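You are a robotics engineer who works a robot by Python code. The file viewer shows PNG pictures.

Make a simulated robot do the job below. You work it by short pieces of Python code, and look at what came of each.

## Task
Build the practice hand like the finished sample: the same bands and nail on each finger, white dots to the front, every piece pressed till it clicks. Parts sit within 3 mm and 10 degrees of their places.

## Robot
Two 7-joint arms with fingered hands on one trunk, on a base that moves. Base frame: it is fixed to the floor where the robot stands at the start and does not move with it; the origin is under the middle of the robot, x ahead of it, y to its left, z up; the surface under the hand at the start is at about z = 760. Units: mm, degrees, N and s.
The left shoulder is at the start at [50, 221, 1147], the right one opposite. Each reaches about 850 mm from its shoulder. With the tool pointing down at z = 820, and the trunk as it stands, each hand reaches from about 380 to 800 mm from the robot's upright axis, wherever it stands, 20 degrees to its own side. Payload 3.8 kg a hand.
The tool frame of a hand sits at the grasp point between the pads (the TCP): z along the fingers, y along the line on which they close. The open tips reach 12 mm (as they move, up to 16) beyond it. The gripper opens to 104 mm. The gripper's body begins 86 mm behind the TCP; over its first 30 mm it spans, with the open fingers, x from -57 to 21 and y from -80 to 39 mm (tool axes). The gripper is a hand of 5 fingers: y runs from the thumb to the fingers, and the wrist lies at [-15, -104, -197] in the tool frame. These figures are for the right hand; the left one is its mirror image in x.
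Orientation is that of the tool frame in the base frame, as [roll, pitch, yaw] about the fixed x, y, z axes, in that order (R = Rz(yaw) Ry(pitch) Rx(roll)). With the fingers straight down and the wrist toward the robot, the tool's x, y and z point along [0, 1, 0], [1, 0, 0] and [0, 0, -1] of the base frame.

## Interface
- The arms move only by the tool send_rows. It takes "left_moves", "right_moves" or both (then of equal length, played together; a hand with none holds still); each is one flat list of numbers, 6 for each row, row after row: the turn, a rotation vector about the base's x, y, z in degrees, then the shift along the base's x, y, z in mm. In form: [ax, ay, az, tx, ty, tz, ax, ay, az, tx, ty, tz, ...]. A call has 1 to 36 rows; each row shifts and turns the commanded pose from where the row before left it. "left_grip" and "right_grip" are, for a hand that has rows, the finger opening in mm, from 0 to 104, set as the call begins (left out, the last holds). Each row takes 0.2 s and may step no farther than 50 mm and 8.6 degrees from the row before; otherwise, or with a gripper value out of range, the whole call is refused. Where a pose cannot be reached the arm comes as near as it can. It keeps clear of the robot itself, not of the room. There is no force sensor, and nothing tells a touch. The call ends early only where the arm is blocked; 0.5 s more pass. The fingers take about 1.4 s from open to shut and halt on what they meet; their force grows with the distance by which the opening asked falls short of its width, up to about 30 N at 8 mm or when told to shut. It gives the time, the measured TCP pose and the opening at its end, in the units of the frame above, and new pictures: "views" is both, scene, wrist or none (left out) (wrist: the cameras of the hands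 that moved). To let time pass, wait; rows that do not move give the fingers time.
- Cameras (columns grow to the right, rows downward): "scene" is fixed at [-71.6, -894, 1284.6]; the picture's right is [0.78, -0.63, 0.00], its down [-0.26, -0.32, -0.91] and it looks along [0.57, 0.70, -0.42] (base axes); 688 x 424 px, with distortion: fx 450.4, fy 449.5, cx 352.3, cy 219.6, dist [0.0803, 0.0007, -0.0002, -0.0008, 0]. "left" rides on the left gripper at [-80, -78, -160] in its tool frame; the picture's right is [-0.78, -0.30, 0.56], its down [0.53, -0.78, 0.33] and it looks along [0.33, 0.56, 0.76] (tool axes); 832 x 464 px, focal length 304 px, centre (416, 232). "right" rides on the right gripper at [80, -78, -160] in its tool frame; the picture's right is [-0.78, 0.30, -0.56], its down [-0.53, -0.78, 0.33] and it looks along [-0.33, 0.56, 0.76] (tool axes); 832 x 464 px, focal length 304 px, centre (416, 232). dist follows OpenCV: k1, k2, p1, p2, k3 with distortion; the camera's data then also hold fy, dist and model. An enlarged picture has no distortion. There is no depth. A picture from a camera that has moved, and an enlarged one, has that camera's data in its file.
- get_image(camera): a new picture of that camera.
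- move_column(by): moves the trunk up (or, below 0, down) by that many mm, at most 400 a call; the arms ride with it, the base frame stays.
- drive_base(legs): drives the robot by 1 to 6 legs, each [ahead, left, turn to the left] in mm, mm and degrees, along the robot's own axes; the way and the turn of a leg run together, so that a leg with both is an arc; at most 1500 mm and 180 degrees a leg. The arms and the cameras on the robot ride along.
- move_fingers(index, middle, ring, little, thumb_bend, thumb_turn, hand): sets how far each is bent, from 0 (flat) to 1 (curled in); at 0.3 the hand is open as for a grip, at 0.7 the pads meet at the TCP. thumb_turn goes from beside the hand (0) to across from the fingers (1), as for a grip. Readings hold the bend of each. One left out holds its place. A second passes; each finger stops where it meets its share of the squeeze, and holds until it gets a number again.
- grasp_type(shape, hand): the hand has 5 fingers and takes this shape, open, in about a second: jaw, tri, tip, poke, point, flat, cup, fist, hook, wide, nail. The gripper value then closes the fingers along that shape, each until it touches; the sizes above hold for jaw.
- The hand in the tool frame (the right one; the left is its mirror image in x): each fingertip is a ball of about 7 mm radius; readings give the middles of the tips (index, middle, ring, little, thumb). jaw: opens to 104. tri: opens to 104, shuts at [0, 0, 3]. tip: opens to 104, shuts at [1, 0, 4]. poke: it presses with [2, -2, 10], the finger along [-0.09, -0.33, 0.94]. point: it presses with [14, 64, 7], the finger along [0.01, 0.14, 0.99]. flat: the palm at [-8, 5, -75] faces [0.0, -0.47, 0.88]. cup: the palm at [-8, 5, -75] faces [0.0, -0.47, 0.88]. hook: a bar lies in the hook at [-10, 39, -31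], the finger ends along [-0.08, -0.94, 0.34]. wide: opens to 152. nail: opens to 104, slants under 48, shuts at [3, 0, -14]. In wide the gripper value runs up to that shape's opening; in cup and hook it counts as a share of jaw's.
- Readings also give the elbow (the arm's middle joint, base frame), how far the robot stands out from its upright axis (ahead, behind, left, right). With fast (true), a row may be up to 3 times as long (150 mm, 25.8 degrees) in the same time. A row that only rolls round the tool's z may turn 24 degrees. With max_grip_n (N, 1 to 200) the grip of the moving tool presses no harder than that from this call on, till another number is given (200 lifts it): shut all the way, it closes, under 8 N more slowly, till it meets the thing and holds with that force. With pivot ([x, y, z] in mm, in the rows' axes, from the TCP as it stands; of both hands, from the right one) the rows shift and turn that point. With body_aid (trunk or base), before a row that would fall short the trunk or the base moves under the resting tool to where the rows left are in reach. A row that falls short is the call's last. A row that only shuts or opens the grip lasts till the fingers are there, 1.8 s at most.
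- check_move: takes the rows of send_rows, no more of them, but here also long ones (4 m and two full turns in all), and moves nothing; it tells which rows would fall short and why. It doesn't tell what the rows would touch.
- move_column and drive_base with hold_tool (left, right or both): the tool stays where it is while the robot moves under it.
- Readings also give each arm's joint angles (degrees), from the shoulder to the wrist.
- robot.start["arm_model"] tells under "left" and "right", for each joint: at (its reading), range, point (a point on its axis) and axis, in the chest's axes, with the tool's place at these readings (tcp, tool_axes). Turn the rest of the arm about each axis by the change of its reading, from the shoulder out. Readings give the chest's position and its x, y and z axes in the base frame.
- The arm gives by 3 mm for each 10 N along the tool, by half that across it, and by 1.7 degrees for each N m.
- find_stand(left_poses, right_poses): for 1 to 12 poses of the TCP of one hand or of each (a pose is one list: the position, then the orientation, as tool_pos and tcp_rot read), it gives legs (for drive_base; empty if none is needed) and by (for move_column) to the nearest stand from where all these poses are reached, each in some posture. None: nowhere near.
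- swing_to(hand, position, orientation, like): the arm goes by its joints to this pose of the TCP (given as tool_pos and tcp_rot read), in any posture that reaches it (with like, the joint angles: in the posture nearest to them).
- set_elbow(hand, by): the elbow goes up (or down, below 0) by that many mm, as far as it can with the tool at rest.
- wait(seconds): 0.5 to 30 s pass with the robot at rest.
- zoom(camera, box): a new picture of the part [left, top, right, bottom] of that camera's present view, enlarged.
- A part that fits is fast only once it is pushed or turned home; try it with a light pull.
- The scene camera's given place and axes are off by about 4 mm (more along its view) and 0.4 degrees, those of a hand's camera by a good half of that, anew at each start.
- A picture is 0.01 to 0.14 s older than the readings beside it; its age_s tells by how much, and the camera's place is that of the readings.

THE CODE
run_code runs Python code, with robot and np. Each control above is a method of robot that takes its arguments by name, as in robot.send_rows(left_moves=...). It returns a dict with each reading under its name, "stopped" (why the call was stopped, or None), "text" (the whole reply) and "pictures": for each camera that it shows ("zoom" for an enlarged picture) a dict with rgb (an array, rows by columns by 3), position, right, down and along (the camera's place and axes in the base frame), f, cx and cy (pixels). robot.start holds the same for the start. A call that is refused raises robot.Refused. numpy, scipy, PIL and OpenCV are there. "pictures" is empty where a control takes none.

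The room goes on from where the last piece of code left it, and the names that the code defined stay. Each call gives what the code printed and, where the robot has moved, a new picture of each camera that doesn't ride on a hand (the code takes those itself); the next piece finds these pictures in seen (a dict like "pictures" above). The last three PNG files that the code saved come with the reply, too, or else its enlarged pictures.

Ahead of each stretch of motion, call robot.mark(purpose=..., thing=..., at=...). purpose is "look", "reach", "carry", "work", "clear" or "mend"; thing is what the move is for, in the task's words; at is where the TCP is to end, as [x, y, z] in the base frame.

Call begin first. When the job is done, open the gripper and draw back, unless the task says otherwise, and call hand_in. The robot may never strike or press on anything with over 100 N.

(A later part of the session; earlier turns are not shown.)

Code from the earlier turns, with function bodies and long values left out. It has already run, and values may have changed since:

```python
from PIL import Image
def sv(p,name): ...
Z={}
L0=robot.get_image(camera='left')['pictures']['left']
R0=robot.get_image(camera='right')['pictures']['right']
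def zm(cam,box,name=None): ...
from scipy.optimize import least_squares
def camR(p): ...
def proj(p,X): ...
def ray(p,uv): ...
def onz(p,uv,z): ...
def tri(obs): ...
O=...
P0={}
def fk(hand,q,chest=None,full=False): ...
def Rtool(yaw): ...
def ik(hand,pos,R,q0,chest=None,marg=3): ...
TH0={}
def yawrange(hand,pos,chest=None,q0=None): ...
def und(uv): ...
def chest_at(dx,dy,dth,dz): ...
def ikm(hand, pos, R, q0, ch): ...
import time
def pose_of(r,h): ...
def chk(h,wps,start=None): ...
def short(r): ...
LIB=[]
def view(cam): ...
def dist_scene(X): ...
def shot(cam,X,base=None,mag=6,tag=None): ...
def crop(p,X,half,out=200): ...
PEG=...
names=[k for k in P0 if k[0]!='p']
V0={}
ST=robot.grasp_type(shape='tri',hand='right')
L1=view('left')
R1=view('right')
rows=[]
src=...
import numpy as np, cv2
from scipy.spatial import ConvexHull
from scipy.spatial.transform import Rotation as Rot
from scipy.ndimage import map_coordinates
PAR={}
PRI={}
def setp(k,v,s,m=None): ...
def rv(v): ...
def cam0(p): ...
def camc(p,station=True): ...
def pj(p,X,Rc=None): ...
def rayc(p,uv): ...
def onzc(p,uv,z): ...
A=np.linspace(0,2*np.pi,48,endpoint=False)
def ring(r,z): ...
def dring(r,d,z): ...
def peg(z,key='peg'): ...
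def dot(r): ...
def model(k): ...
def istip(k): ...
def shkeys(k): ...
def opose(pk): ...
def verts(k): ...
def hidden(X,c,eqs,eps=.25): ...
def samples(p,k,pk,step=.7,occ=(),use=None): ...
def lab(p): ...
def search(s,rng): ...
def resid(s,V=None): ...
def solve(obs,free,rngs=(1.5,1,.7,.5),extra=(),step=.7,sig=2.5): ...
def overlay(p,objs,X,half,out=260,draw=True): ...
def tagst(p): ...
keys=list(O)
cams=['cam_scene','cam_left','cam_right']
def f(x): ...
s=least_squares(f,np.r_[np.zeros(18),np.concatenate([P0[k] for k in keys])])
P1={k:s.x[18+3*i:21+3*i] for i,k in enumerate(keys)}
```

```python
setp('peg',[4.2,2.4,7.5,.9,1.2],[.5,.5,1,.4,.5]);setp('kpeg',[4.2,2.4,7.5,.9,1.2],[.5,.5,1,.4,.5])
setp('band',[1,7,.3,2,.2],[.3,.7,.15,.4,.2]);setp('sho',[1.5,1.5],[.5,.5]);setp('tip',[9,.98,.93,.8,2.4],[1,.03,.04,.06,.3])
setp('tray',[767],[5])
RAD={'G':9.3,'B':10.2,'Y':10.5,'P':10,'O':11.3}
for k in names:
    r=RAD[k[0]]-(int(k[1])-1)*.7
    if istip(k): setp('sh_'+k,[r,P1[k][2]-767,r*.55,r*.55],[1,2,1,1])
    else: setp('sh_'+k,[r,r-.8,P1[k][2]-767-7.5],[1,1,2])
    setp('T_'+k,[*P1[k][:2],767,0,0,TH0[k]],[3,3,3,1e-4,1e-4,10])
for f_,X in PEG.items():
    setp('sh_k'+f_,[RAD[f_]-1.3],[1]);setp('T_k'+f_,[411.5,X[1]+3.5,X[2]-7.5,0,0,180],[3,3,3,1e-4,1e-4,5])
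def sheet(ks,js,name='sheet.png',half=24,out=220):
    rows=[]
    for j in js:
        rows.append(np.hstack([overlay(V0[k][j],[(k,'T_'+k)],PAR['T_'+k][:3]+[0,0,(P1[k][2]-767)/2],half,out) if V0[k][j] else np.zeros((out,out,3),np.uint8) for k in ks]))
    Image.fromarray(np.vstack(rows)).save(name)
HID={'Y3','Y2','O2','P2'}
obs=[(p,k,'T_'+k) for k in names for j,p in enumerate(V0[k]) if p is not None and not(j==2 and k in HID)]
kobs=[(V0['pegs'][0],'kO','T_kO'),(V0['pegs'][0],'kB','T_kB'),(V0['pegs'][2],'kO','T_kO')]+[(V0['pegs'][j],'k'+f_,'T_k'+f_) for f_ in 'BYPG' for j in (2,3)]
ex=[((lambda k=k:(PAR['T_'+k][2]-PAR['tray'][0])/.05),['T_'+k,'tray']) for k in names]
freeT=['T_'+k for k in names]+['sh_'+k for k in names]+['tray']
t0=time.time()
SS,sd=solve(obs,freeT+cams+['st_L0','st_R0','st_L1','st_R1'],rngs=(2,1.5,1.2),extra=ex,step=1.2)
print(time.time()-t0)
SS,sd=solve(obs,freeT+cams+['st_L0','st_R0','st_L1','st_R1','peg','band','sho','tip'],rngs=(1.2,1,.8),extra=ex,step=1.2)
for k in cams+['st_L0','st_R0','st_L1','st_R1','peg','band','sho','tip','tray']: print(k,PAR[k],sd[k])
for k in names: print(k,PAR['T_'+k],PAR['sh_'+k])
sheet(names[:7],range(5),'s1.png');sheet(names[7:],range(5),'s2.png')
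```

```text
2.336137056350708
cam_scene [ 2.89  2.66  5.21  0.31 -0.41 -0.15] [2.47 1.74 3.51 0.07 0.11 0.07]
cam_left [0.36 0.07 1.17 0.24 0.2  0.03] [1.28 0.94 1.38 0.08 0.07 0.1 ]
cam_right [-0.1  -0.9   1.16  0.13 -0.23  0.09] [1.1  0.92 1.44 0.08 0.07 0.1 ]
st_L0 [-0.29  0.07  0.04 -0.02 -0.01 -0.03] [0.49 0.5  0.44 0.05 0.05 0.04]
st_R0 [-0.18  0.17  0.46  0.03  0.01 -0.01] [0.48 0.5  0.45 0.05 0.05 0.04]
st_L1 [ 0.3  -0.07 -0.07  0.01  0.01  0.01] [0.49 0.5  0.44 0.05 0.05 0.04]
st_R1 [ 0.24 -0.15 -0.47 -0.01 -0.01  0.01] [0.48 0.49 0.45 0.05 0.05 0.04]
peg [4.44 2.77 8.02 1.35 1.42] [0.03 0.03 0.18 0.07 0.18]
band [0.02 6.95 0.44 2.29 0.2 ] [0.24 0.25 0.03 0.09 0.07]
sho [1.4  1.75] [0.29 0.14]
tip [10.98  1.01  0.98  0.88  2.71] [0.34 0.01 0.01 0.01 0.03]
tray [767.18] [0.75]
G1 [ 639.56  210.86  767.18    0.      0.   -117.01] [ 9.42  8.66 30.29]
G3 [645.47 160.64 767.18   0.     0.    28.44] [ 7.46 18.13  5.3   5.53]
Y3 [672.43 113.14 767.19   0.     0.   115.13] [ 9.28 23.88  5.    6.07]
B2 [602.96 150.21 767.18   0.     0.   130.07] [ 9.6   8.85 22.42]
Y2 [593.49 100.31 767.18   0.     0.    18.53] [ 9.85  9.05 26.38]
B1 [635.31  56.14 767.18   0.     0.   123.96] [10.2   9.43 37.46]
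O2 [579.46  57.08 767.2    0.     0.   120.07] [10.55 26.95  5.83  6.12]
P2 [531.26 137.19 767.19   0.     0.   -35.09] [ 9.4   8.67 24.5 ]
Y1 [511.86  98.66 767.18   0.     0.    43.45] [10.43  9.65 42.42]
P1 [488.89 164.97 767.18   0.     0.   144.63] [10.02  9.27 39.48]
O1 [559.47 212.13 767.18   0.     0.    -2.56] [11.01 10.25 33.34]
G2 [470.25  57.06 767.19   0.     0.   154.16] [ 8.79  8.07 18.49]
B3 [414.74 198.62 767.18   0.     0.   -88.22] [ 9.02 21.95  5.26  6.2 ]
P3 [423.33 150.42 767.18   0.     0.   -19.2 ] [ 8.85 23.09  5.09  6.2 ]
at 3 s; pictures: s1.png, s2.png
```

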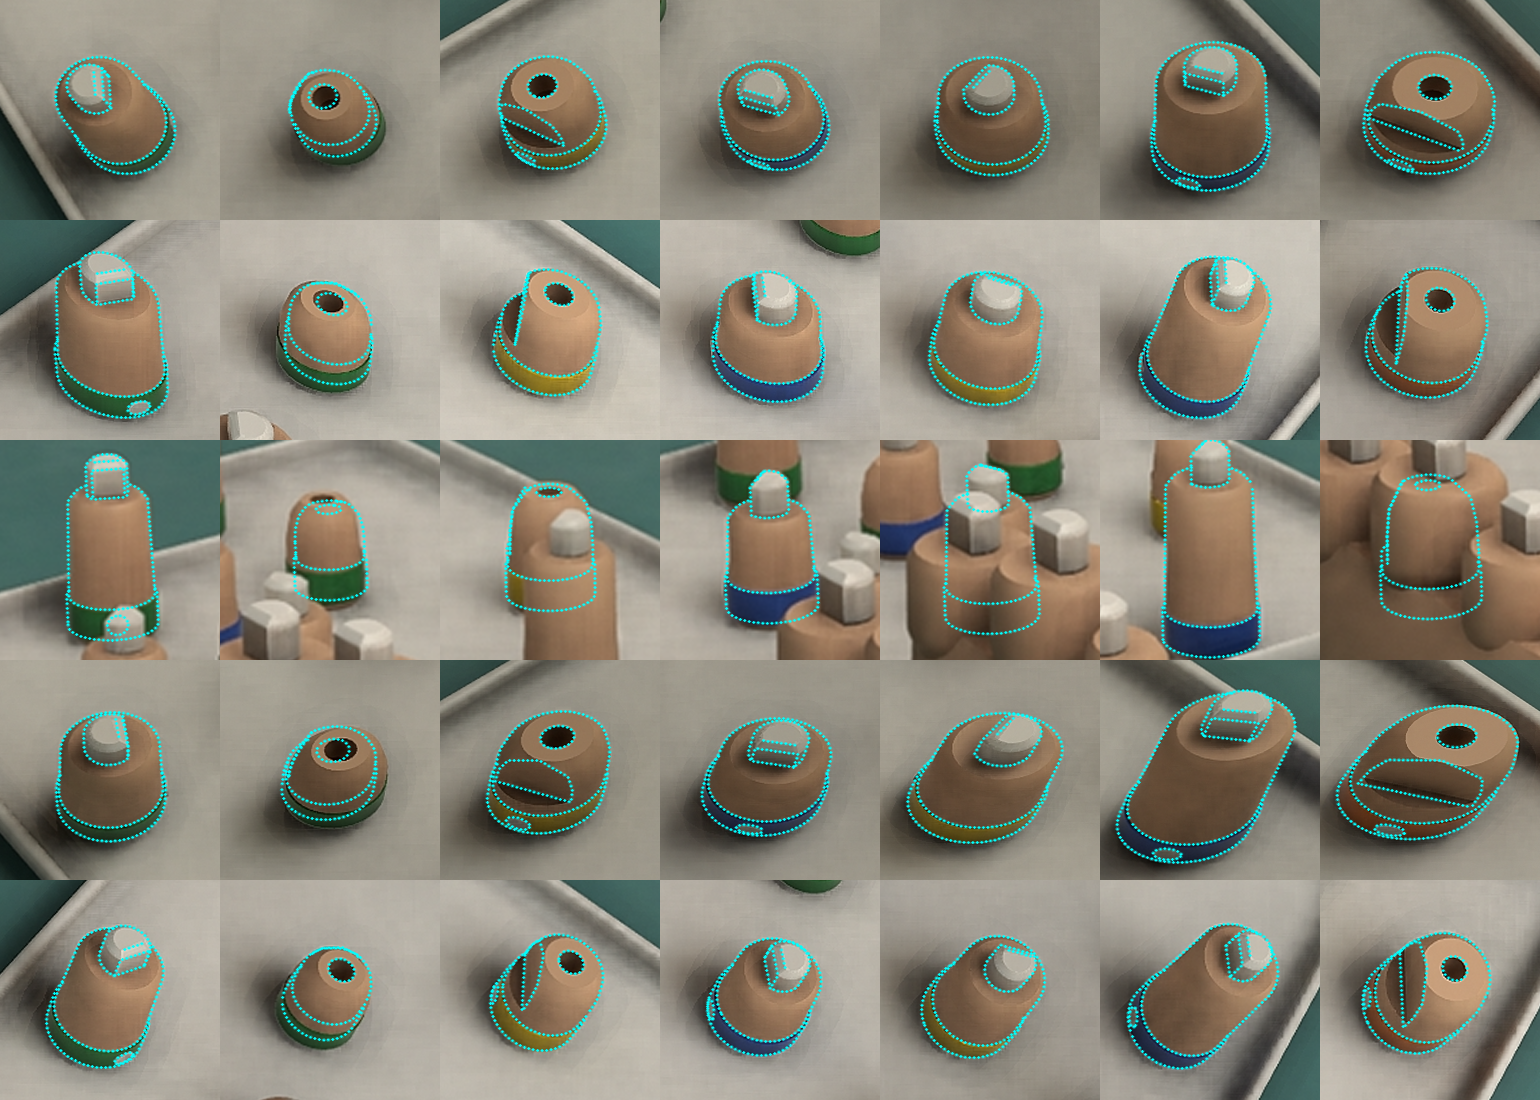

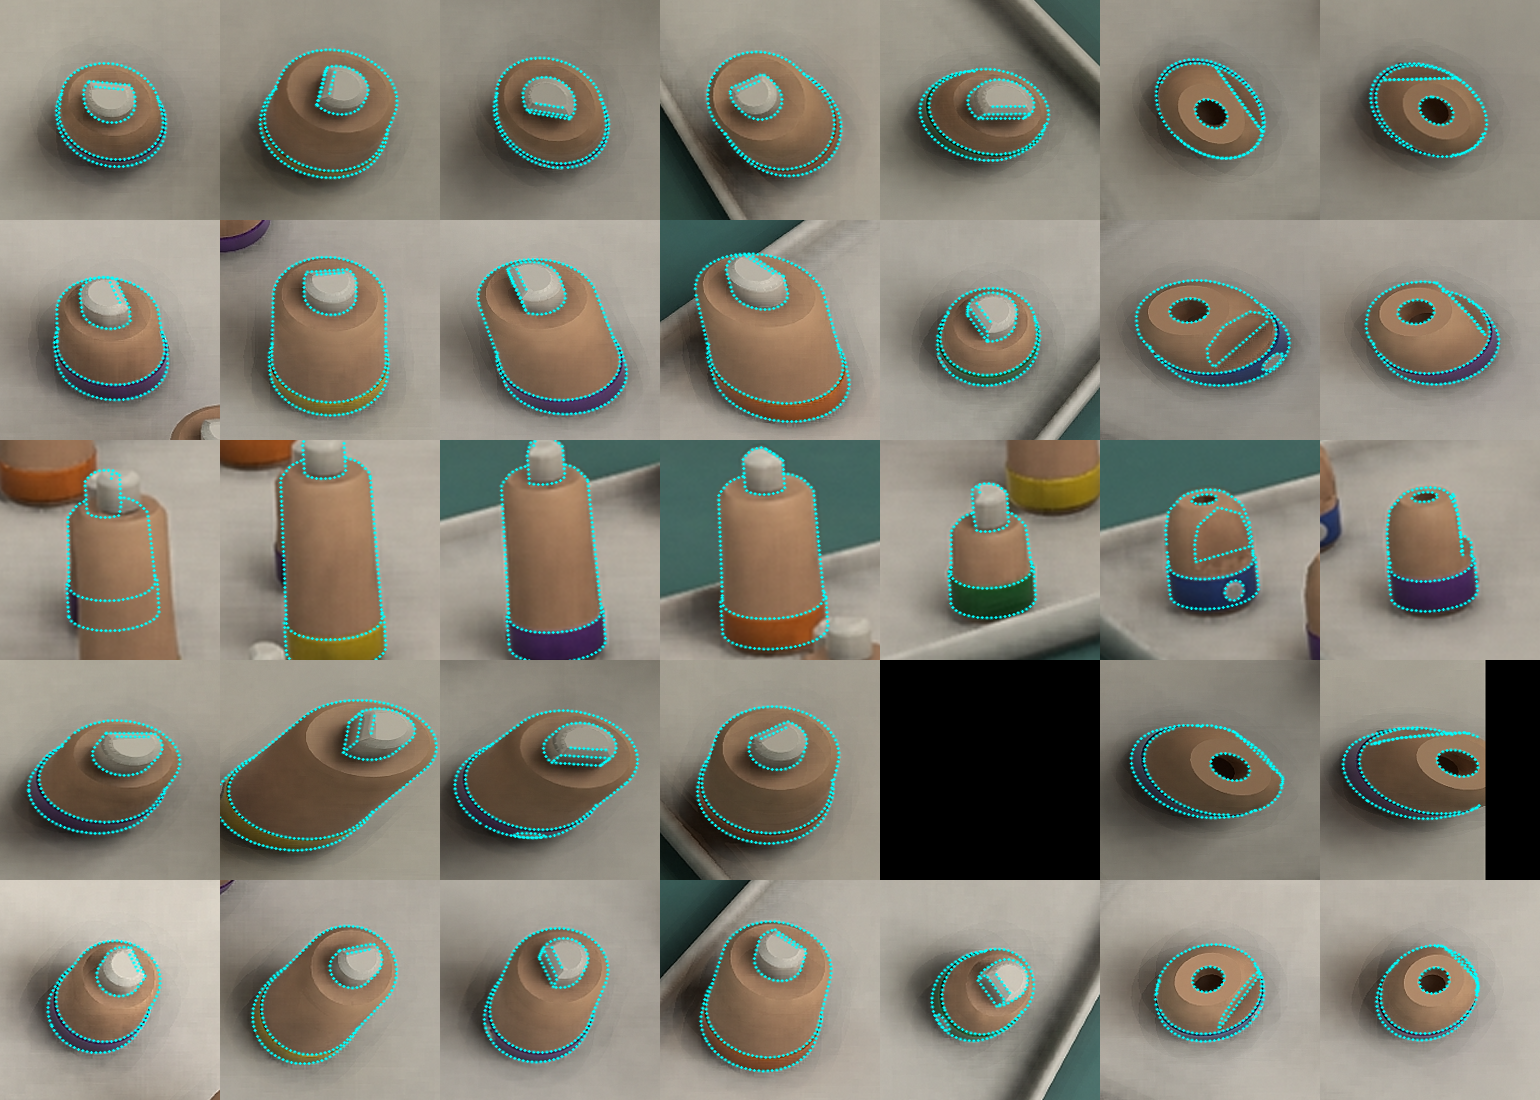

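```python
src=src.replace("zc,fa,fb,fc,rh=PAR['tip']","zc,fa,fb,fc,rh=PAR['tip'];zc=max(H-zc,h1+.3)")
src=src.replace("cv+[dot(r0)]","cv+[dot(r0),('rim',np.vstack([ring(r1-e,H),ring(r1-e,H)[:1]]),None)]")
src=src.replace("('cut',cut,None),dot(r0)]","('cut',cut,None),dot(r0),('rim',dring(rt,min(dc,rt-.01),H),None)]")
open('vis.py','w').write(src)
def reload_():
    global PAR,PRI
    a,b=PAR,PRI;exec(src,globals());PAR,PRI=a,b
reload_()
OFF=1.5
setp('band',PAR['band']+[OFF,OFF,0,0,0],[1e-4,.7,.15,.4,.2]);setp('tray',PAR['tray']-OFF,[3])
setp('tip',[13,1.,.97,.87,2.7],[1,.03,.04,.06,.3]);setp('sho',[1.6,1.8],[.5,.5])
PAR['sh_G3'][:]=[8.3,20.5,4.7,6.0];PAR['T_G3'][:]=[644.3,160.2,767.2,0,0,20]
for k in names:
    PAR['sh_'+k][1 if istip(k) else 2]+=OFF;PAR['T_'+k][2]-=OFF
    setp('sh_'+k,PAR['sh_'+k],1.);setp('T_'+k,PAR['T_'+k],[3,3,3,1e-4,1e-4,10])
setp('kpeg',PAR['peg'],[.2,.2,.3,.2,.3])
SS,sd=solve(obs,freeT+['band','sho','tip'],rngs=(1.2,1,.8),extra=ex,step=1.2)
kf=['T_k'+f_ for f_ in PEG]+['sh_k'+f_ for f_ in PEG]
kobs=[(V0['pegs'][0],'kO','T_kO'),(V0['pegs'][0],'kB','T_kB'),(V0['pegs'][2],'kO','T_kO')]+[(V0['pegs'][j],'k'+f_,'T_k'+f_,dict(occ=[('k'+g,'T_k'+g) for g in 'BYPG' if g!=f_])) for f_ in 'BYPG' for j in (2,3)]
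# start values of the pegs by triangulation
def tric(ob):
    A_=np.zeros((3,3));b=np.zeros(3)
    for p,uv in ob:
        c,d=rayc(p,uv);M=np.eye(3)-np.outer(d,d);A_+=M;b+=M@c
    return np.linalg.solve(A_,b)
for f_,ob in dict(O=[(Z['rp1'],(249,215)),(Z['p1'],(220,240))],B=[(V0['pegs'][3],(301,189)),(Z['p1'],(266,92))],Y=[(V0['pegs'][3],(396,232)),(Z['p1'],(313,101))],P=[(V0['pegs'][3],(460,269)),(Z['p1'],(362,141))],G=[(V0['pegs'][3],(505,302)),(Z['p1'],(414,197))]).items():
    X=tric(ob);setp('T_k'+f_,[X[0],X[1],X[2]-8,0,0,180],[3,3,3,1e-4,1e-4,5]);print(f_,X)
SS,sd=solve(kobs,kf,rngs=(1.5,1.2,1))
SS,sd=solve(obs+kobs,freeT+kf+cams+['st_L0','st_R0','st_L1','st_R1','peg','kpeg','band','sho','tip'],rngs=(.8,.7,.6),extra=ex,step=1.0)
for k in cams+['st_L0','st_R0','st_L1','st_R1','peg','kpeg','band','sho','tip','tray']: print(k,PAR[k],sd[k])
for k in names+['k'+f_ for f_ in PEG]: print(k,PAR['T_'+k],PAR['sh_'+k],sd['T_'+k][5].round(1))
sheet(['G3','Y3','B3','P3','O2','O1','G2'],range(5),'s1.png',out=200)
ko=[('k'+f_,'T_k'+f_) for f_ in PEG]
Image.fromarray(np.hstack([overlay(V0['pegs'][0],ko,(411,-155,890),45,500),overlay(V0['pegs'][2],ko,(411,-200,905),60,500),overlay(V0['pegs'][3],ko,(411,-205,920),50,500)])).save('s2.png')
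```

```text
O [ 412.91 -137.46  866.28]
B [ 412.24 -167.94  926.13]
Y [ 411.89 -192.79  931.27]
P [ 411.44 -217.73  927.17]
G [ 411.04 -242.65  918.41]
cam_scene [ 3.58  2.83  5.11  0.31 -0.45 -0.11] [2.03 1.19 2.73 0.05 0.09 0.06]
cam_left [0.1  0.19 1.09 0.26 0.2  0.05] [1.19 0.87 1.12 0.07 0.07 0.09]
cam_right [-0.23 -0.85  0.93  0.14 -0.22  0.11] [0.9  0.82 1.21 0.08 0.06 0.09]
st_L0 [-0.32  0.06  0.05 -0.02 -0.01 -0.02] [0.48 0.48 0.44 0.05 0.05 0.04]
st_R0 [-0.15  0.2   0.47  0.02  0.01 -0.01] [0.45 0.48 0.44 0.05 0.04 0.04]
st_L1 [ 0.33 -0.05 -0.08  0.01  0.01  0.01] [0.48 0.49 0.44 0.05 0.05 0.04]
st_R1 [ 0.2  -0.17 -0.48 -0.01 -0.02  0.01] [0.45 0.48 0.44 0.05 0.04 0.04]
peg [4.45 2.77 7.94 1.36 1.39] [0.02 0.03 0.15 0.06 0.16]
kpeg [4.42 2.8  8.01 1.38 1.4 ] [0.05 0.06 0.14 0.09 0.16]
band [1.52 8.47 0.45 2.29 0.2 ] [0.   0.1  0.03 0.09 0.06]
sho [1.42 1.87] [0.03 0.11]
tip [12.48  1.01  0.99  0.89  2.71] [0.17 0.01 0.   0.01 0.03]
tray [765.7] [0.66]
G1 [ 639.59  211.02  765.7     0.      0.   -117.01] [ 9.4   8.67 31.98] 1.2
G3 [643.77 160.63 765.7    0.     0.    16.75] [ 8.22 22.44  4.88  6.99] 3.5
Y3 [672.4  113.27 765.7    0.     0.   115.17] [ 9.23 25.54  5.89  6.15] 0.7
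B2 [602.97 150.38 765.71   0.     0.   129.96] [ 9.6   8.87 24.04] 1.1
Y2 [593.47 100.46 765.7    0.     0.    18.04] [ 9.82  9.08 28.01] 2.2
B1 [635.28  56.27 765.7    0.     0.   124.05] [10.18  9.48 39.06] 1.0
O2 [579.33  57.28 765.71   0.     0.   119.69] [10.44 28.15  7.08  6.2 ] 0.5
P2 [531.24 137.36 765.71   0.     0.   -35.12] [ 9.4   8.67 26.09] 2.0
Y1 [511.82  98.84 765.7    0.     0.    43.17] [10.41  9.67 44.01] 1.3
P1 [488.88 165.17 765.7    0.     0.   144.48] [10.02  9.27 41.03] 1.1
O1 [559.49 212.33 765.7    0.     0.    -3.16] [11.   10.27 34.97] 2.0
G2 [470.19  57.23 765.71   0.     0.   154.12] [ 8.79  8.08 20.08] 1.3
B3 [414.74 198.86 765.7    0.     0.   -88.25] [ 9.04 23.54  5.68  6.19] 0.7
P3 [423.3  150.63 765.71   0.     0.   -19.15] [ 8.86 24.56  5.48  6.2 ] 0.7
kO [ 412.38 -138.05  858.83    0.      0.    179.3 ] [10.13] 2.4
kB [ 411.91 -168.39  918.65    0.      0.    179.06] [9.35] 1.5
kY [ 411.52 -193.28  923.65    0.      0.    179.36] [9.55] 1.9
kP [ 411.1  -218.18  919.68    0.      0.    179.58] [9.16] 1.9
kG [ 410.7  -243.1   910.74    0.      0.    179.35] [8.55] 1.8
at 3 s; pictures: s1.png, s2.png
```

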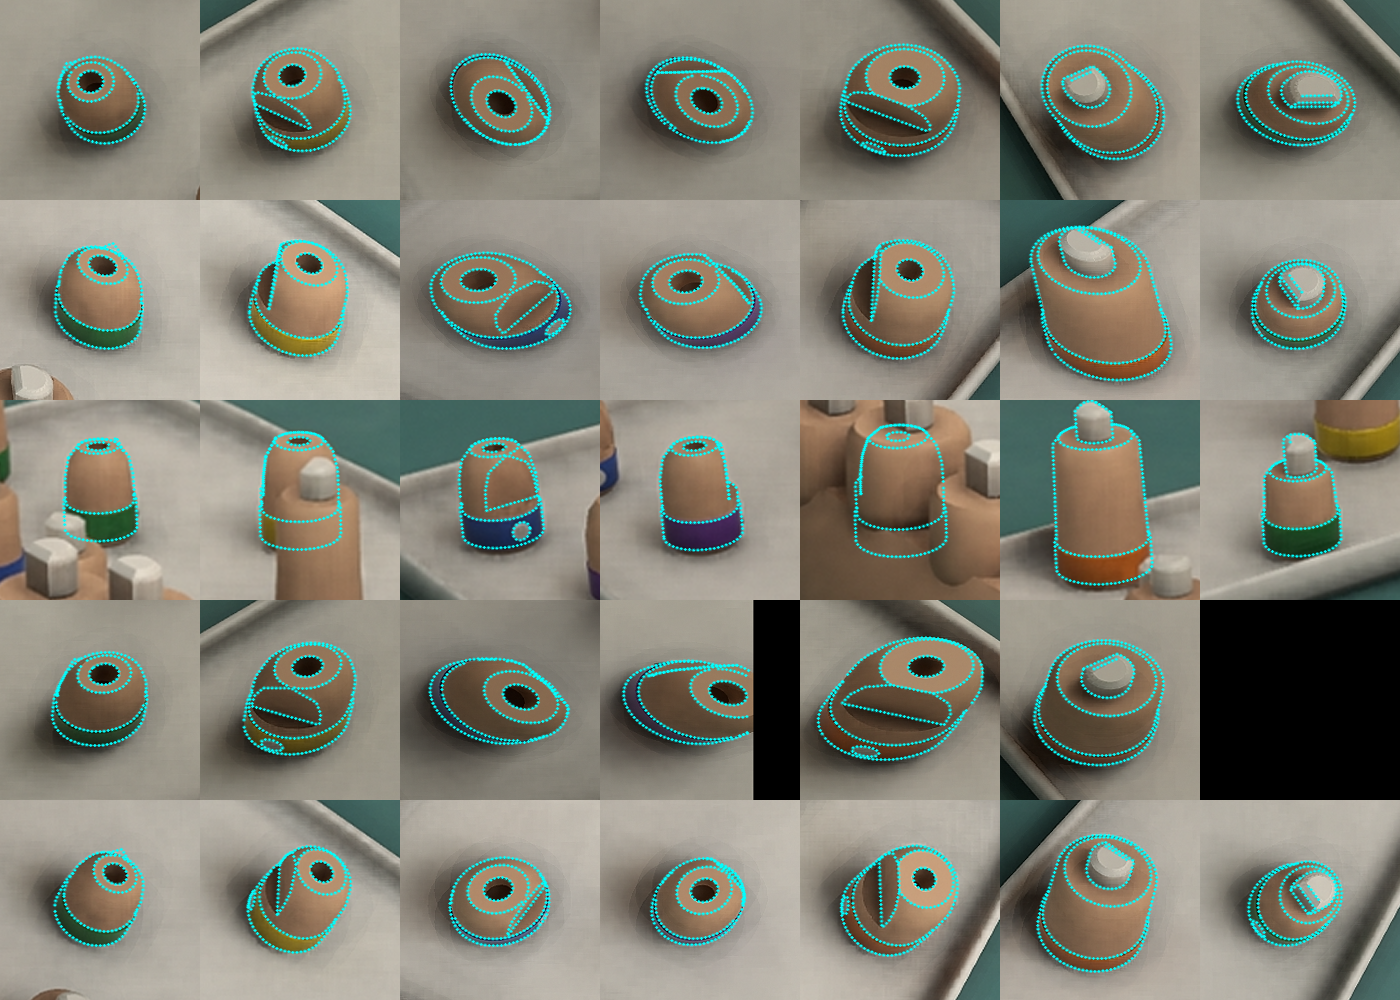

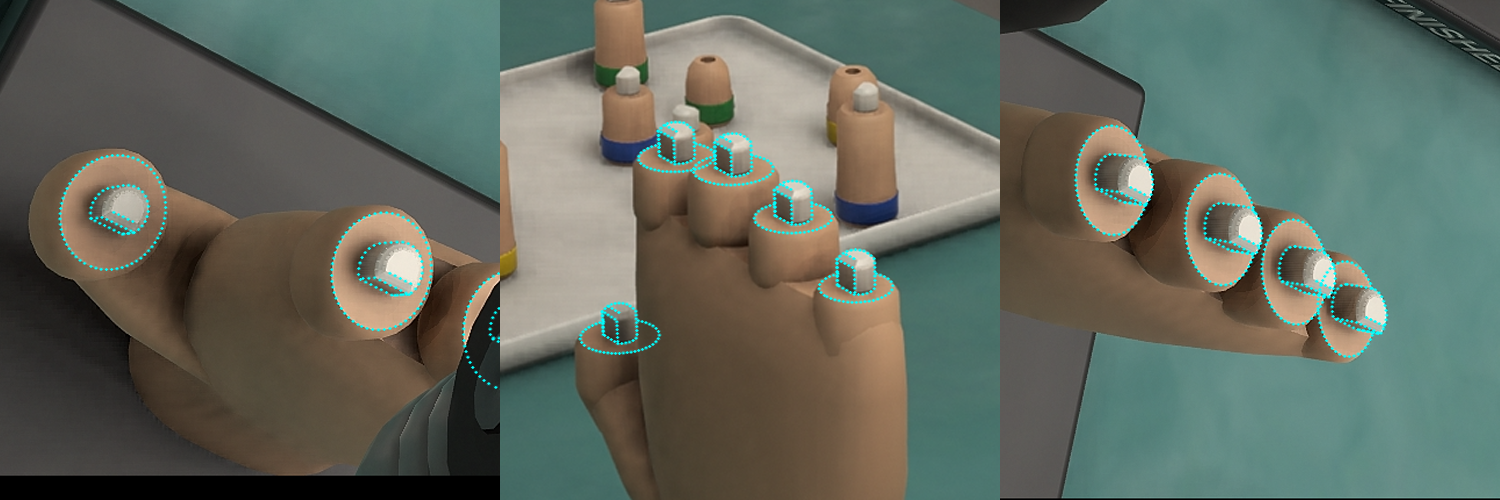

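```python
FRONT=179.1
def Rof(w): return rv([w[4],w[5],0])@Rtool(w[3])
CMD=np.r_[ST['right_tool_pos'],90.1,0,0]
def plan(wps,v=45,va=8.3,rad=40,ease=True,start=None):
    P=[np.array(CMD if start is None else start,float)]+[np.r_[w,np.zeros(6-len(w))].astype(float) for w in wps]
    D=[P[0]]
    for i in range(1,len(P)):
        if i<len(P)-1:
            a,b,c=P[i-1],P[i],P[i+1];la,lc=np.linalg.norm((b-a)[:3])+1e-6,np.linalg.norm((c-b)[:3])+1e-6
            s=b+(a-b)*min(.5,rad/la);e=b+(c-b)*min(.5,rad/lc)
            D+=list(np.linspace(D[-1],s,20)[1:])+[(1-t)**2*s+2*t*(1-t)*b+t*t*e for t in np.linspace(0,1,20)[1:]]
        else: D+=list(np.linspace(D[-1],P[i],20)[1:])
    D=np.array(D);d=np.diff(D,axis=0);m=np.maximum(np.linalg.norm(d[:,:3],axis=1)/v,np.linalg.norm(d[:,3:],axis=1)/va)+1e-9
    S=np.r_[0,np.cumsum(m)];n=1
    while True:
        w=np.array([min(1,(i+1)*.4,(n-i)*.35) for i in range(n)]) if ease else np.ones(n)
        if w.sum()>=S[-1]-1e-6: break
        n+=1
    s=np.r_[0,np.cumsum(w)]/w.sum()*S[-1];Q=np.array([np.interp(s,S,D[:,j]) for j in range(6)]).T
    rows=[[*np.degrees(Rot.from_matrix(Rof(b)@Rof(a).T).as_rotvec()),*(b-a)[:3]] for a,b in zip(Q[:-1],Q[1:])]
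    return np.array(rows),Q
def go(wps,grip=None,check=True,N=None,**kw):
    global CMD,ST
    rows,Q=plan(wps,**kw);fl=[float(x) for x in rows.ravel()]
    if check:
        c=robot.check_move(right_moves=fl)
        if not c['text'].startswith('every'): raise Exception(c['text'])
    a=dict(right_moves=fl)
    if grip is not None:a['right_grip']=grip
    if N is not None:a['max_grip_n']=N
    ST=robot.send_rows(**a);CMD=Q[-1].copy();rep(len(rows))
    if ST['stopped']: raise Exception(ST['text'])
def rep(n=0):
    p,R=pose_of(ST,'right');e=np.degrees(Rot.from_matrix(R@Rof(CMD).T).as_rotvec())
    print(f"t={ST['clock']} n={n} cmd{CMD} read-cmd{p-CMD[:3]}{e} open {ST['right_opening']} q{np.round(ST['right_joint angles']).astype(int)}",ST['stopped'] or '')
def grip(g,N=None):
    global ST
    a=dict(right_moves=[0.]*6,right_grip=g)
    if N is not None:a['max_grip_n']=N
    ST=robot.send_rows(**a);rep(1);print('  tips',ST['right_fingertips'][0],ST['right_fingertips'][1],ST['right_fingertips'][4])
def Hof(k): return PAR['sh_'+k][1 if istip(k) else 2]
def pickpose(k,y2,below=8):
    T=PAR['T_'+k];y1=(T[5]+(y2-FRONT)+90)%360-90
    p=T[:3]+[0,0,Hof(k)-below+3.5]-Rtool(y1)@np.array([-.4,1.1,0])
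    return np.r_[p,y1,0,0]
up=lambda w,d: w+np.array([0,0,d,0,0,0])
W=pickpose('O1',269.1);print(W)
robot.mark(purpose='reach',thing='long orange thumb piece',at=list(map(float,W[:3])))
go([up(W,90),up(W,28)],grip=36)
print(ST['text'])
B=view('right');sv(B,'r.png')
sv(shot('right',W[:3]+[0,0,5],B,mag=3),'a.png');sv(shot('scene',W[:3]+[0,0,60],mag=4),'b.png')
```

```text
[558.41 212.79 796.17  86.84   0.     0.  ]
t=5.5 n=10 cmd[558.41 212.79 824.17  86.84   0.     0.  ] read-cmd[-3.21  0.31  1.33][ 0.02  0.3  -0.14] open 36.1 q[ 84  12 -93  84  40 -77  84] 
clock: 5.5
left_tool_pos: [523.3, 422.6, 1169.8]
left_tcp_rot: [180.0, 0.1, 90.1]
left_opening: 103.4
left_shape: jaw
left_bend: [0.3, 0.3, 0.3, 0.3, 0.3, 0.97]
left_fingertips: [[-6.5, 58.3, 3.8], [11.4, 59.6, 4.8], [27.5, 60.2, -0.2], [42.5, 57.8, -18.7], [0.0, -59.5, 2.3]]
left_joint angles: [79.8, 43.0, -23.9, 102.8, 54.9, -114.7, 28.9]
left_elbow: [268.1, 565.6, 1101.2]
right_tool_pos: [555.2, 213.1, 825.5]
right_tcp_rot: [-179.7, 0.0, 86.7]
right_opening: 36.1
right_shape: tri
right_bend: [0.56, 0.57, 0.95, 0.96, 0.55, 1.0]
right_fingertips: [[9.3, 25.0, 3.7], [-9.6, 23.9, 4.6], [-24.8, -6.8, -56.1], [-36.7, -7.7, -62.2], [-0.3, -26.0, 2.5]]
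right_joint angles: [83.6, 11.6, -92.9, 84.1, 39.5, -76.6, 83.9]
right_elbow: [332.3, -98.5, 1072.7]
right joints allow a turn about the tool's z of: [70.0, -120.0]
trunk travel left (down, up): [-225.0, 231.0]
robot x, y, heading: [-0.4, 149.1, -0.0]
stands out: [617.0, 316.0, 490.0, 312.0]
chest position: [11.1, 150.2, 1153.0]
chest axes: [[0.9899, 0.0016, -0.142], [-0.0017, 1.0, -0.0001], [0.142, 0.0003, 0.9899]]
at 5 s; pictures: scene, r.png, a.png, b.png
```

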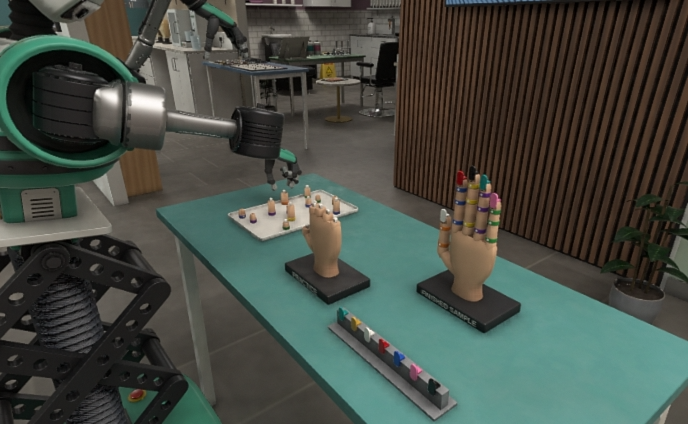

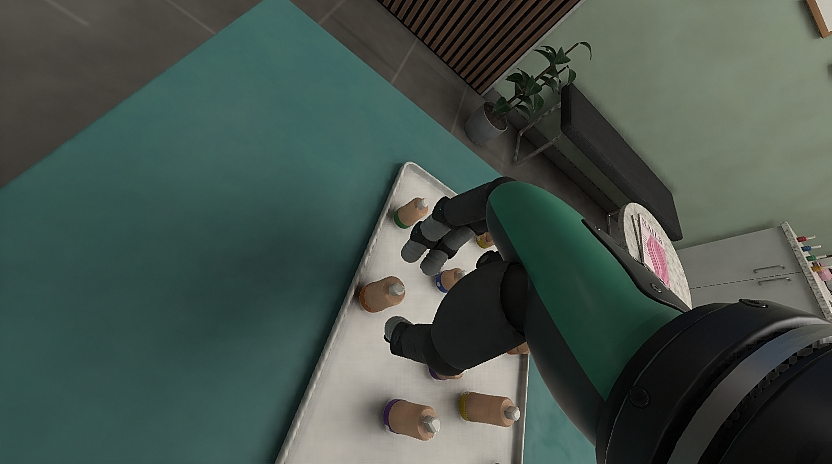

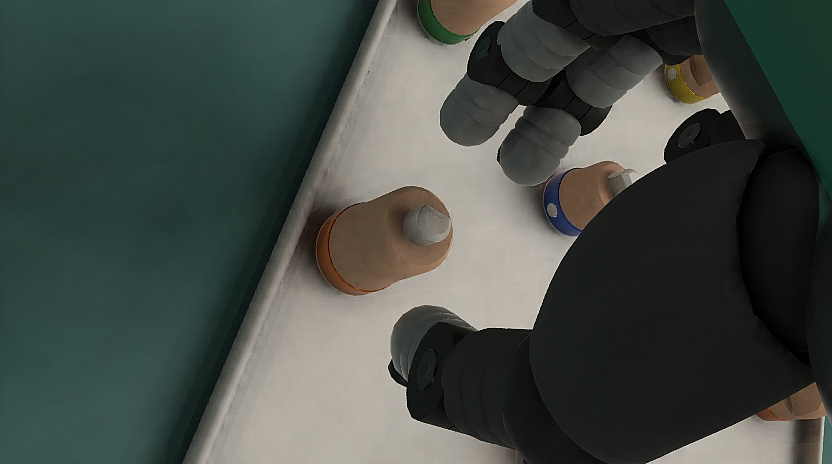

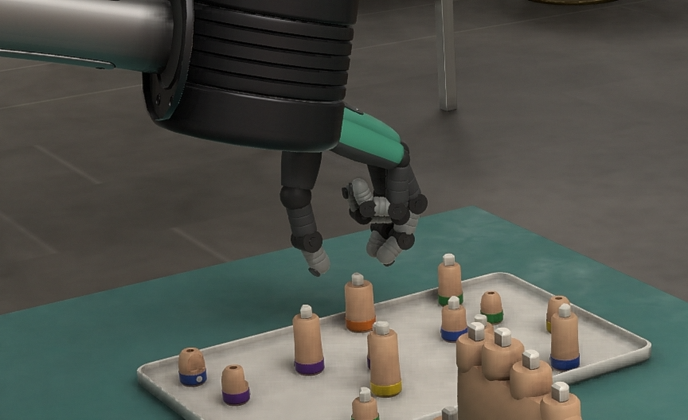

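```python
src=src.replace("def opose(pk):\n","OBJ=globals().get('OBJ',{})\ndef okeys(pk): return OBJ[pk][0] if pk in OBJ else [pk]\ndef opose(pk):\n    if pk in OBJ: return OBJ[pk][1]()\n")
src=src.replace("[s['pk'],'cam_'+s['p']['cam'],s['p'].get('st')]+sk","list(dict.fromkeys(okeys(s['pk'])+['cam_'+s['p']['cam'],s['p'].get('st')]+sk))")
src=src.replace("    u=pj(p,XW);","    if p.get('fing'): ok&=~hidden(XW,c,p['fing'],-.3)\n    u=pj(p,XW);")
open('vis.py','w').write(src);reload_()
NST=0;STN={}
SPH=np.array([[np.cos(a)*np.cos(b),np.sin(a)*np.cos(b),np.sin(b)] for b in np.radians([-90,-50,-17,17,50,90]) for a in np.radians(np.arange(0,360,36))])
def station():
    global NST,ST
    r=robot.get_image(camera='right');NST+=1;k=f'st{NST}';setp(k,np.zeros(6),[.8,.8,.8,.08,.08,.08])
    if 'right_tool_pos' in r: ST={**ST,**r}
    p,R=pose_of(ST,'right');b=r['pictures']['right'];tips=np.array(ST['right_fingertips']);F=[]
    for i,d in ((0,(0,.62,-.78)),(1,(0,.62,-.78)),(4,(0,-.45,-.89))):
        a=tips[i];e=a+np.array(d)*20
        F.append(ConvexHull(np.vstack([a+7.6*SPH,e+9.5*SPH])@R.T+p).equations)
    s=dict(key=k,p=p,R=R,base=b,fing=F,cmd=CMD.copy(),tips=tips);STN[k]=s;return s
def rshot(s,X,mag=6):
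    p=shot('right',X,s['base'],mag)
    if p is None: return None
    p['st']=s['key'];p['piv']=s['p'];p['fing']=s['fing'];I=lab(p)
    m=((I[...,0]<24)&(np.hypot(I[...,1],I[...,2])<9)).astype(np.uint8)
    m=cv2.morphologyEx(m,cv2.MORPH_OPEN,np.ones((9,9),np.uint8));p['mask']=cv2.dilate(m,np.ones((9,9),np.uint8))>0
    return p
def sshot(s,X,mag=6):
    p=shot('scene',X,None,mag);p['fing']=s['fing'];return p
def truepose(s):
    d=PAR[s['key']];return s['p']+d[:3],rv(d[3:])@s['R']
def mid(k,pk=None):
    R,t=opose(pk or 'T_'+k);return t+R@[0,0,(Hof(k)+(0 if istip(k) else 8))/2]
S=station();print(S['p'],[k for k in robot.get_image(camera='right')])
o2=[]
for k in ['O1','P1','G1','Y1']:
    p=rshot(S,mid(k));o2.append((p,k,'T_'+k))
SS,sd=solve(o2,[S['key']],rngs=(2,1.2,.7,.4));print(PAR[S['key']],sd,[np.median(np.abs(s['e'])) for s in SS])
ALL=obs+kobs+o2;STS=['st_L0','st_R0','st_L1','st_R1',S['key']];SHP=['peg','kpeg','band','sho','tip']
setp('sh_G3',[8.22,22.5,4.9,6.2],[.3,.5,.3,.02])
SS,sd=solve(ALL,freeT+kf+cams+STS+SHP,rngs=(.7,.5),extra=ex,step=1.0)
for k in cams+STS+SHP+['tray','T_O1','T_kO','sh_O1']: print(k,PAR[k],sd[k])
Image.fromarray(np.hstack([overlay(p,[(k,pk)],mid(k),30,380) for p,k,pk in o2])).save('a.png')
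```

```text
[555.2 213.1 825.5] ['stopped', 'text', 'taken', 'pictures']
[-1.72 -1.34  0.11 -0.02 -0.07  0.09] {'st1': array([0.06, 0.06, 0.11, 0.05, 0.04, 0.03])} [np.float64(0.4926034962614453), np.float64(1.9598703593744058), np.float64(0.42746478486276696), np.float64(2.1462610254815626)]
cam_scene [ 2.86  3.14  2.03  0.32 -0.39 -0.09] [1.85 1.17 2.13 0.05 0.08 0.06]
cam_left [-0.92  0.04  0.37  0.3   0.21  0.09] [1.03 0.86 1.01 0.07 0.06 0.08]
cam_right [ 0.15 -0.72 -0.33  0.08 -0.2   0.13] [0.78 0.79 0.97 0.07 0.06 0.08]
st_L0 [-0.35 -0.04  0.06 -0.03 -0.01 -0.02] [0.48 0.48 0.44 0.05 0.05 0.04]
st_R0 [ 0.07  0.19  0.43  0.03 -0.01 -0.01] [0.43 0.46 0.41 0.04 0.04 0.04]
st_L1 [ 0.37  0.08 -0.04  0.02  0.    0.01] [0.48 0.48 0.44 0.05 0.05 0.04]
st_R1 [ 0.57  0.09 -0.56  0.02 -0.04  0.01] [0.4  0.43 0.4  0.04 0.04 0.04]
st1 [-1.11 -0.39  0.27 -0.04  0.06  0.02] [0.52 0.52 0.53 0.06 0.05 0.04]
peg [4.46 2.78 7.96 1.37 1.4 ] [0.02 0.02 0.1  0.05 0.11]
kpeg [4.43 2.8  8.03 1.38 1.39] [0.05 0.06 0.14 0.09 0.16]
band [1.52 8.45 0.46 2.26 0.23] [0.   0.08 0.02 0.08 0.05]
sho [1.41 1.89] [0.03 0.09]
tip [12.51  1.01  0.99  0.88  2.72] [0.18 0.01 0.01 0.01 0.03]
tray [765.52] [0.65]
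T_O1 [559.79 212.61 765.51   0.     0.    -3.12] [0.7  0.7  0.66 0.   0.   1.56]
T_kO [ 411.98 -138.47  858.85    0.      0.    179.18] [0.73 0.73 0.68 0.   0.   2.56]
sh_O1 [11.03 10.29 35.1 ] [0.04 0.04 0.12]
at 5 s; pictures: a.png
```

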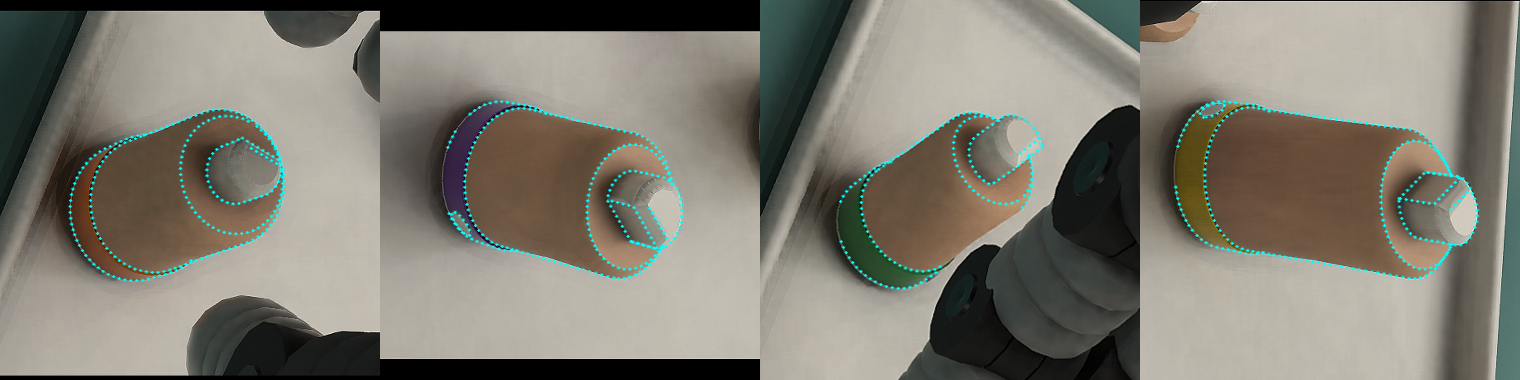

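```python
def err(s):
    p,R=truepose(s);e=np.degrees(Rot.from_matrix(R@Rof(s['cmd']).T).as_rotvec())
    return np.r_[p-s['cmd'][:3],e[2],e[0],e[1]]
E=err(S);print(E)
W=pickpose('O1',269.1)
go([up(W,14)-E,W-E],v=22)
grip(0)
S=station();p=rshot(S,mid('O1'));sv(p,'a.png');q=sshot(S,mid('O1')+[0,0,15]);sv(q,'b.png')
print(ST['text'])
```

```text
[-4.32 -0.08  1.61 -0.12 -0.02  0.36]
t=6.5 n=3 cmd[563.03 213.15 794.51  87.     0.02  -0.36] read-cmd[-1.73  0.05  1.49][ 0.06  0.06 -0.3 ] open 36.1 q[ 81  10 -94  81  36 -73  85] 
t=8.2 n=1 cmd[563.03 213.15 794.51  87.     0.02  -0.36] read-cmd[-1.53  0.15  1.39][ 0.06  0.06 -0.3 ] open 10.8 q[ 81  10 -94  81  36 -73  85] 
  tips [10.8, 12.8, 3.9] [-11.6, 10.5, 2.1] [-1.0, -13.0, 1.7]
clock: 8.2
left_tool_pos: [523.1, 422.7, 1169.9]
left_tcp_rot: [180.0, 0.1, 90.1]
left_opening: 103.4
left_shape: jaw
left_bend: [0.3, 0.3, 0.3, 0.3, 0.3, 0.97]
left_fingertips: [[-6.5, 58.3, 3.8], [11.4, 59.6, 4.8], [27.5, 60.2, -0.2], [42.5, 57.8, -18.7], [0.0, -59.5, 2.3]]
left_joint angles: [79.8, 43.0, -23.9, 102.7, 54.9, -114.7, 28.9]
left_elbow: [268.1, 565.6, 1101.2]
right_tool_pos: [561.5, 213.3, 795.9]
right_tcp_rot: [179.7, -0.1, 86.7]
right_opening: 10.8
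right_shape: tri
right_bend: [0.65, 0.68, 0.98, 1.0, 0.63, 1.0]
right_fingertips: [[10.8, 12.8, 3.9], [-11.6, 10.5, 2.1], [-25.2, -6.3, -60.2], [-35.9, -7.1, -66.8], [-1.0, -13.0, 1.7]]
right_joint angles: [80.8, 10.4, -94.3, 80.6, 36.3, -73.4, 84.6]
right_elbow: [330.5, -93.5, 1057.2]
right joints allow a turn about the tool's z of: [70.0, -120.0]
trunk travel left (down, up): [-225.0, 231.0]
robot x, y, heading: [-0.4, 149.1, -0.0]
stands out: [613.0, 316.0, 490.0, 308.0]
chest position: [10.9, 150.3, 1153.0]
chest axes: [[0.9899, 0.0016, -0.1417], [-0.0017, 1.0, -0.0001], [0.1417, 0.0003, 0.9899]]
at 8 s; pictures: scene, a.png, b.png
```

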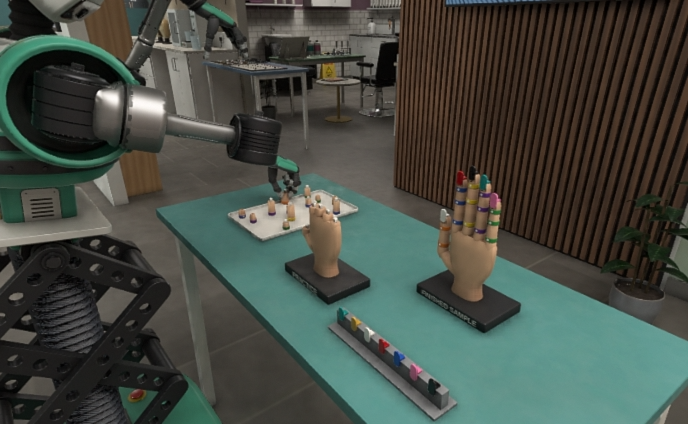

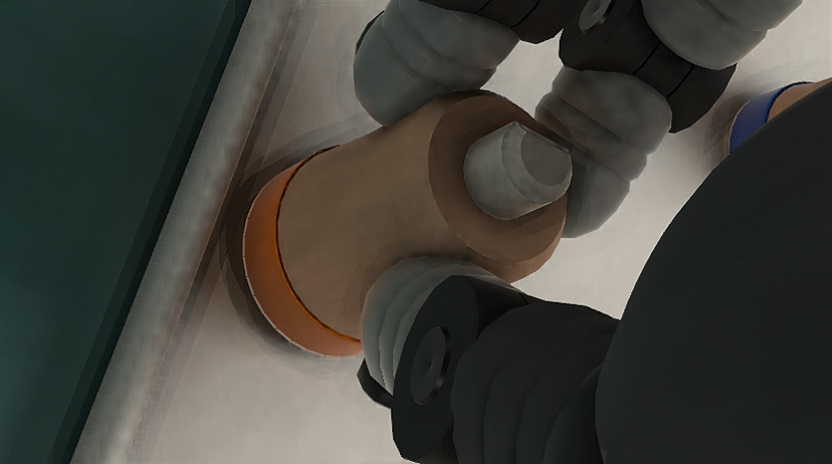

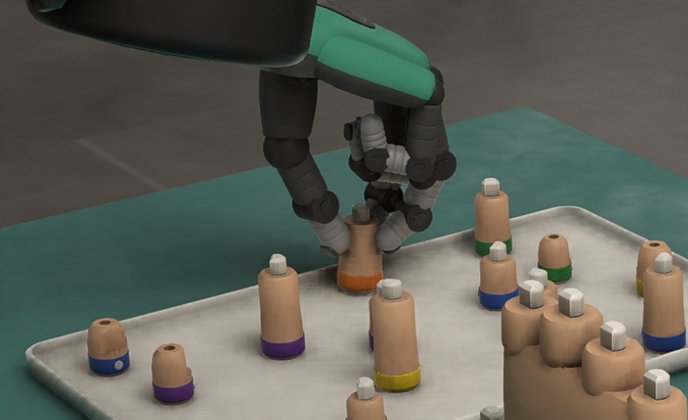

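```python
FX=np.diag([1.,-1,-1])
def held(s,hk):
    key=hk+'@'+s['key']
    def f():
        p,R=truepose(s);d=PAR[hk];U=R@FX
        Q=rv([d[3],d[4],0])@rv([0,0,d[5]])
        return U@Q,p+U@d[:3]
    OBJ[key]=([hk,s['key']],f);return key
def local(s,R,t):
    p,Rt=truepose(s);U=Rt@FX;Q=U.T@R;z=Q[:,2];a=np.cross([0,0,1],z);a=np.degrees(a/max(np.linalg.norm(a),1e-9)*np.arccos(np.clip(z[2],-1,1)))
    Y=rv(a).T@Q;return np.r_[U.T@(t-p),a[:2],np.degrees(np.arctan2(Y[1,0],Y[0,0]))]
def wpose(pk):
    R,t=opose(pk);z=R[:,2];a=np.degrees(np.cross([0,0,1],z));Y=rv(a).T@R
    return np.r_[t,a[:2],np.degrees(np.arctan2(Y[1,0],Y[0,0]))%360]
o3=[(rshot(S,mid(k)),k,'T_'+k) for k in ['P1','G1','Y1']]
SS,sd=solve(o3,[S['key']],rngs=(2,1.2,.7,.4));print(PAR[S['key']],err(S))
k='O1';setp('H_'+k,local(S,*opose('T_'+k)),[2,2,1,3,3,6]);print(PAR['H_'+k])
hk=held(S,'H_'+k);oh=[(p,k,hk),(q,k,hk)]
SS,sd=solve(oh,['H_'+k],rngs=(2,1.5,1,.7,.4,.3));print(PAR['H_'+k],sd,wpose(hk),[np.median(np.abs(s['e'])) for s in SS])
Image.fromarray(np.hstack([overlay(p_,[(k,hk)],mid(k,hk),26,500) for p_ in (p,q)])).save('a.png')
```

```text
[-0.27 -0.4  -0.28 -0.08 -0.06 -0.  ] [-1.81 -0.24  1.11 -0.31 -0.02 -0.  ]
[ -0.39   1.61 -30.1    0.37   0.02 -89.82]
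[  0.69   0.49 -29.43   0.11  -1.01 -90.22] {'H_O1': array([0.1 , 0.11, 0.17, 0.35, 0.28, 3.77])} [560.97 213.62 766.19   1.02  -0.32 356.48] [np.float64(0.8882522255579487), np.float64(1.057672875914691)]
at 8 s; pictures: a.png
```

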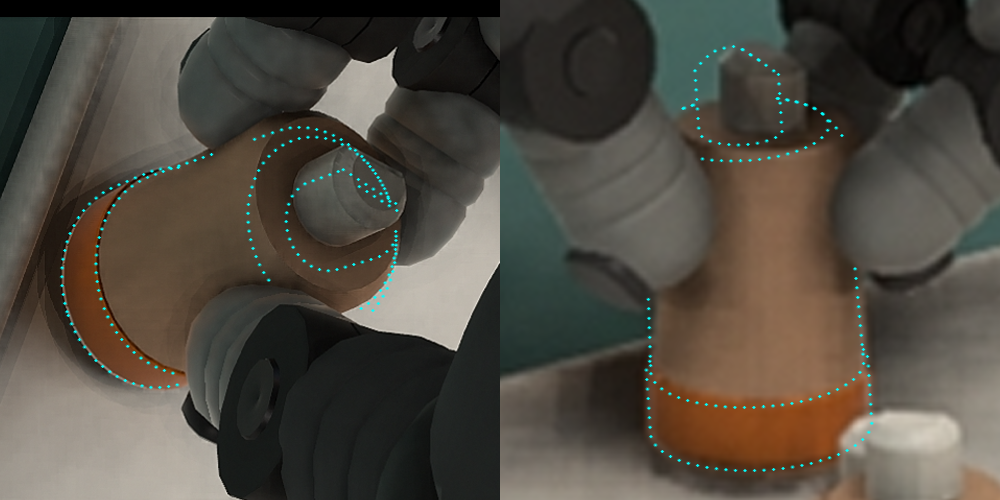

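```python
def score(ob,tol=.3):
    t=0;n=0
    for o in ob:
        s=samples(*o[:3],step=.7,**(o[3] if len(o)>3 else {}))
        if s is None or len(s['u'])<4: continue
        search(s,.6);e=np.abs(((s['m']-s['u'])*s['n']).sum(1))/max(s['px']*tol,1.);t+=(s['g']*np.exp(-e**2)).sum();n+=len(e)
    return t/max(n,1)
def multifit(ob,free,key,starts,rngs=(2,1.4,1,.7,.45,.3)):
    x0={k:PAR[k].copy() for k in free};best=[]
    for d in starts:
        for k in free: PAR[k][:]=x0[k]
        PAR[key]+=d
        SS,sd=solve(ob,free,rngs=rngs,step=.9);best.append((score(ob),{k:PAR[k].copy() for k in free}))
    best.sort(key=lambda b:-b[0])
    for k in free: PAR[k][:]=best[0][1][k]
    SS,sd=solve(ob,free,rngs=(.4,.3,.3),step=.5)
    print('  scores',np.array([b[0] for b in best]),'med px',np.array([np.median(np.abs(s['e'])) for s in SS]))
    return SS,sd
setp('H_O1',[-0.39,1.61,-30.1,.37,0,-89.82],[3,3,1,5,5,6])
TS=[np.array([0,0,0,a,b,0.]) for a in (-5,0,5) for b in (-5,0,5)]
t0=time.time();SS,sd=multifit(oh,['H_O1'],'H_O1',TS);print(time.time()-t0,PAR['H_'+k],sd,wpose(hk))
Image.fromarray(np.hstack([overlay(p_,[(k,hk)],mid(k,hk),26,500) for p_ in (p,q)])).save('a.png')
```

```text
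scores [0.81 0.81 0.39 0.37 0.36 0.29 0.28 0.27 0.21] med px [0.36 0.37]
1.015885591506958 [  0.65   1.14 -29.38   5.27  -0.7  -87.66] {'H_O1': array([0.07, 0.07, 0.11, 0.13, 0.12, 2.24])} [560.31 213.61 766.24   1.     4.85 359.04]
at 8 s; pictures: a.png
```

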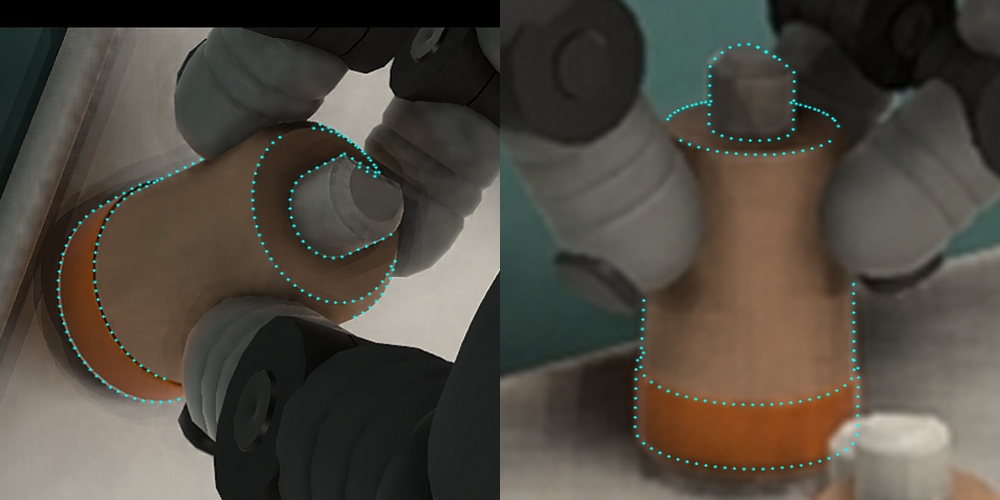

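```python
def toolfor(hk,Rp,tp,near):
    d=PAR[hk];Q=rv([d[3],d[4],0])@rv([0,0,d[5]]);U=Rp@Q.T;p=tp-U@d[:3]
    z=U[:,2];a=np.cross([0,0,1],z);a=np.degrees(a/max(np.linalg.norm(a),1e-9)*np.arccos(np.clip(z[2],-1,1)));Y=rv(a).T@U
    y=np.degrees(np.arctan2(Y[1,0],Y[0,0]));y=near+(y-near+180)%360-180
    return np.r_[p,y,a[:2]]
def seat(k):
    f_=k[0];T=PAR['T_k'+f_];z=T[2]+sum(Hof(f_+str(i)) for i in range(1,int(k[1])))
    return np.array([T[0],T[1],z])
RF=rv([0,0,FRONT])
Wt=toolfor('H_O1',RF,seat('O1')+[0,0,8+9],269);print(Wt)
robot.mark(purpose='carry',thing='long orange thumb piece',at=list(map(float,up(Wt,-17)[:3])))
E0=np.array([-1.8,0,1.1,0,0,0])
a=up(CMD,90);b=up(Wt,40)-E0
go([a,b,Wt-E0],rad=45)
S=station()
p=rshot(S,seat('O1')+[0,0,25],5);sv(p,'a.png');q=sshot(S,seat('O1')+[0,0,25]);sv(q,'b.png');sv(S['base'],'r.png')
print(ST['right_fingertips'])
```

```text
[ 413.55 -138.27  905.22  266.76    0.99    5.22]
t=13.9 n=26 cmd[ 415.35 -138.27  904.12  266.76    0.99    5.22] read-cmd[-1.15  0.27  3.78][-0.09  0.04 -0.32] open 0.0 q[ 103   53 -106   86  120 -112 -141] 
[[9.7, 0.7, 3.1], [-10.4, -5.8, -2.3], [-24.9, -4.8, -65.2], [-36.5, -6.3, -68.7], [1.1, 5.6, -1.7]]
at 15 s; pictures: scene, a.png, b.png, r.png
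```

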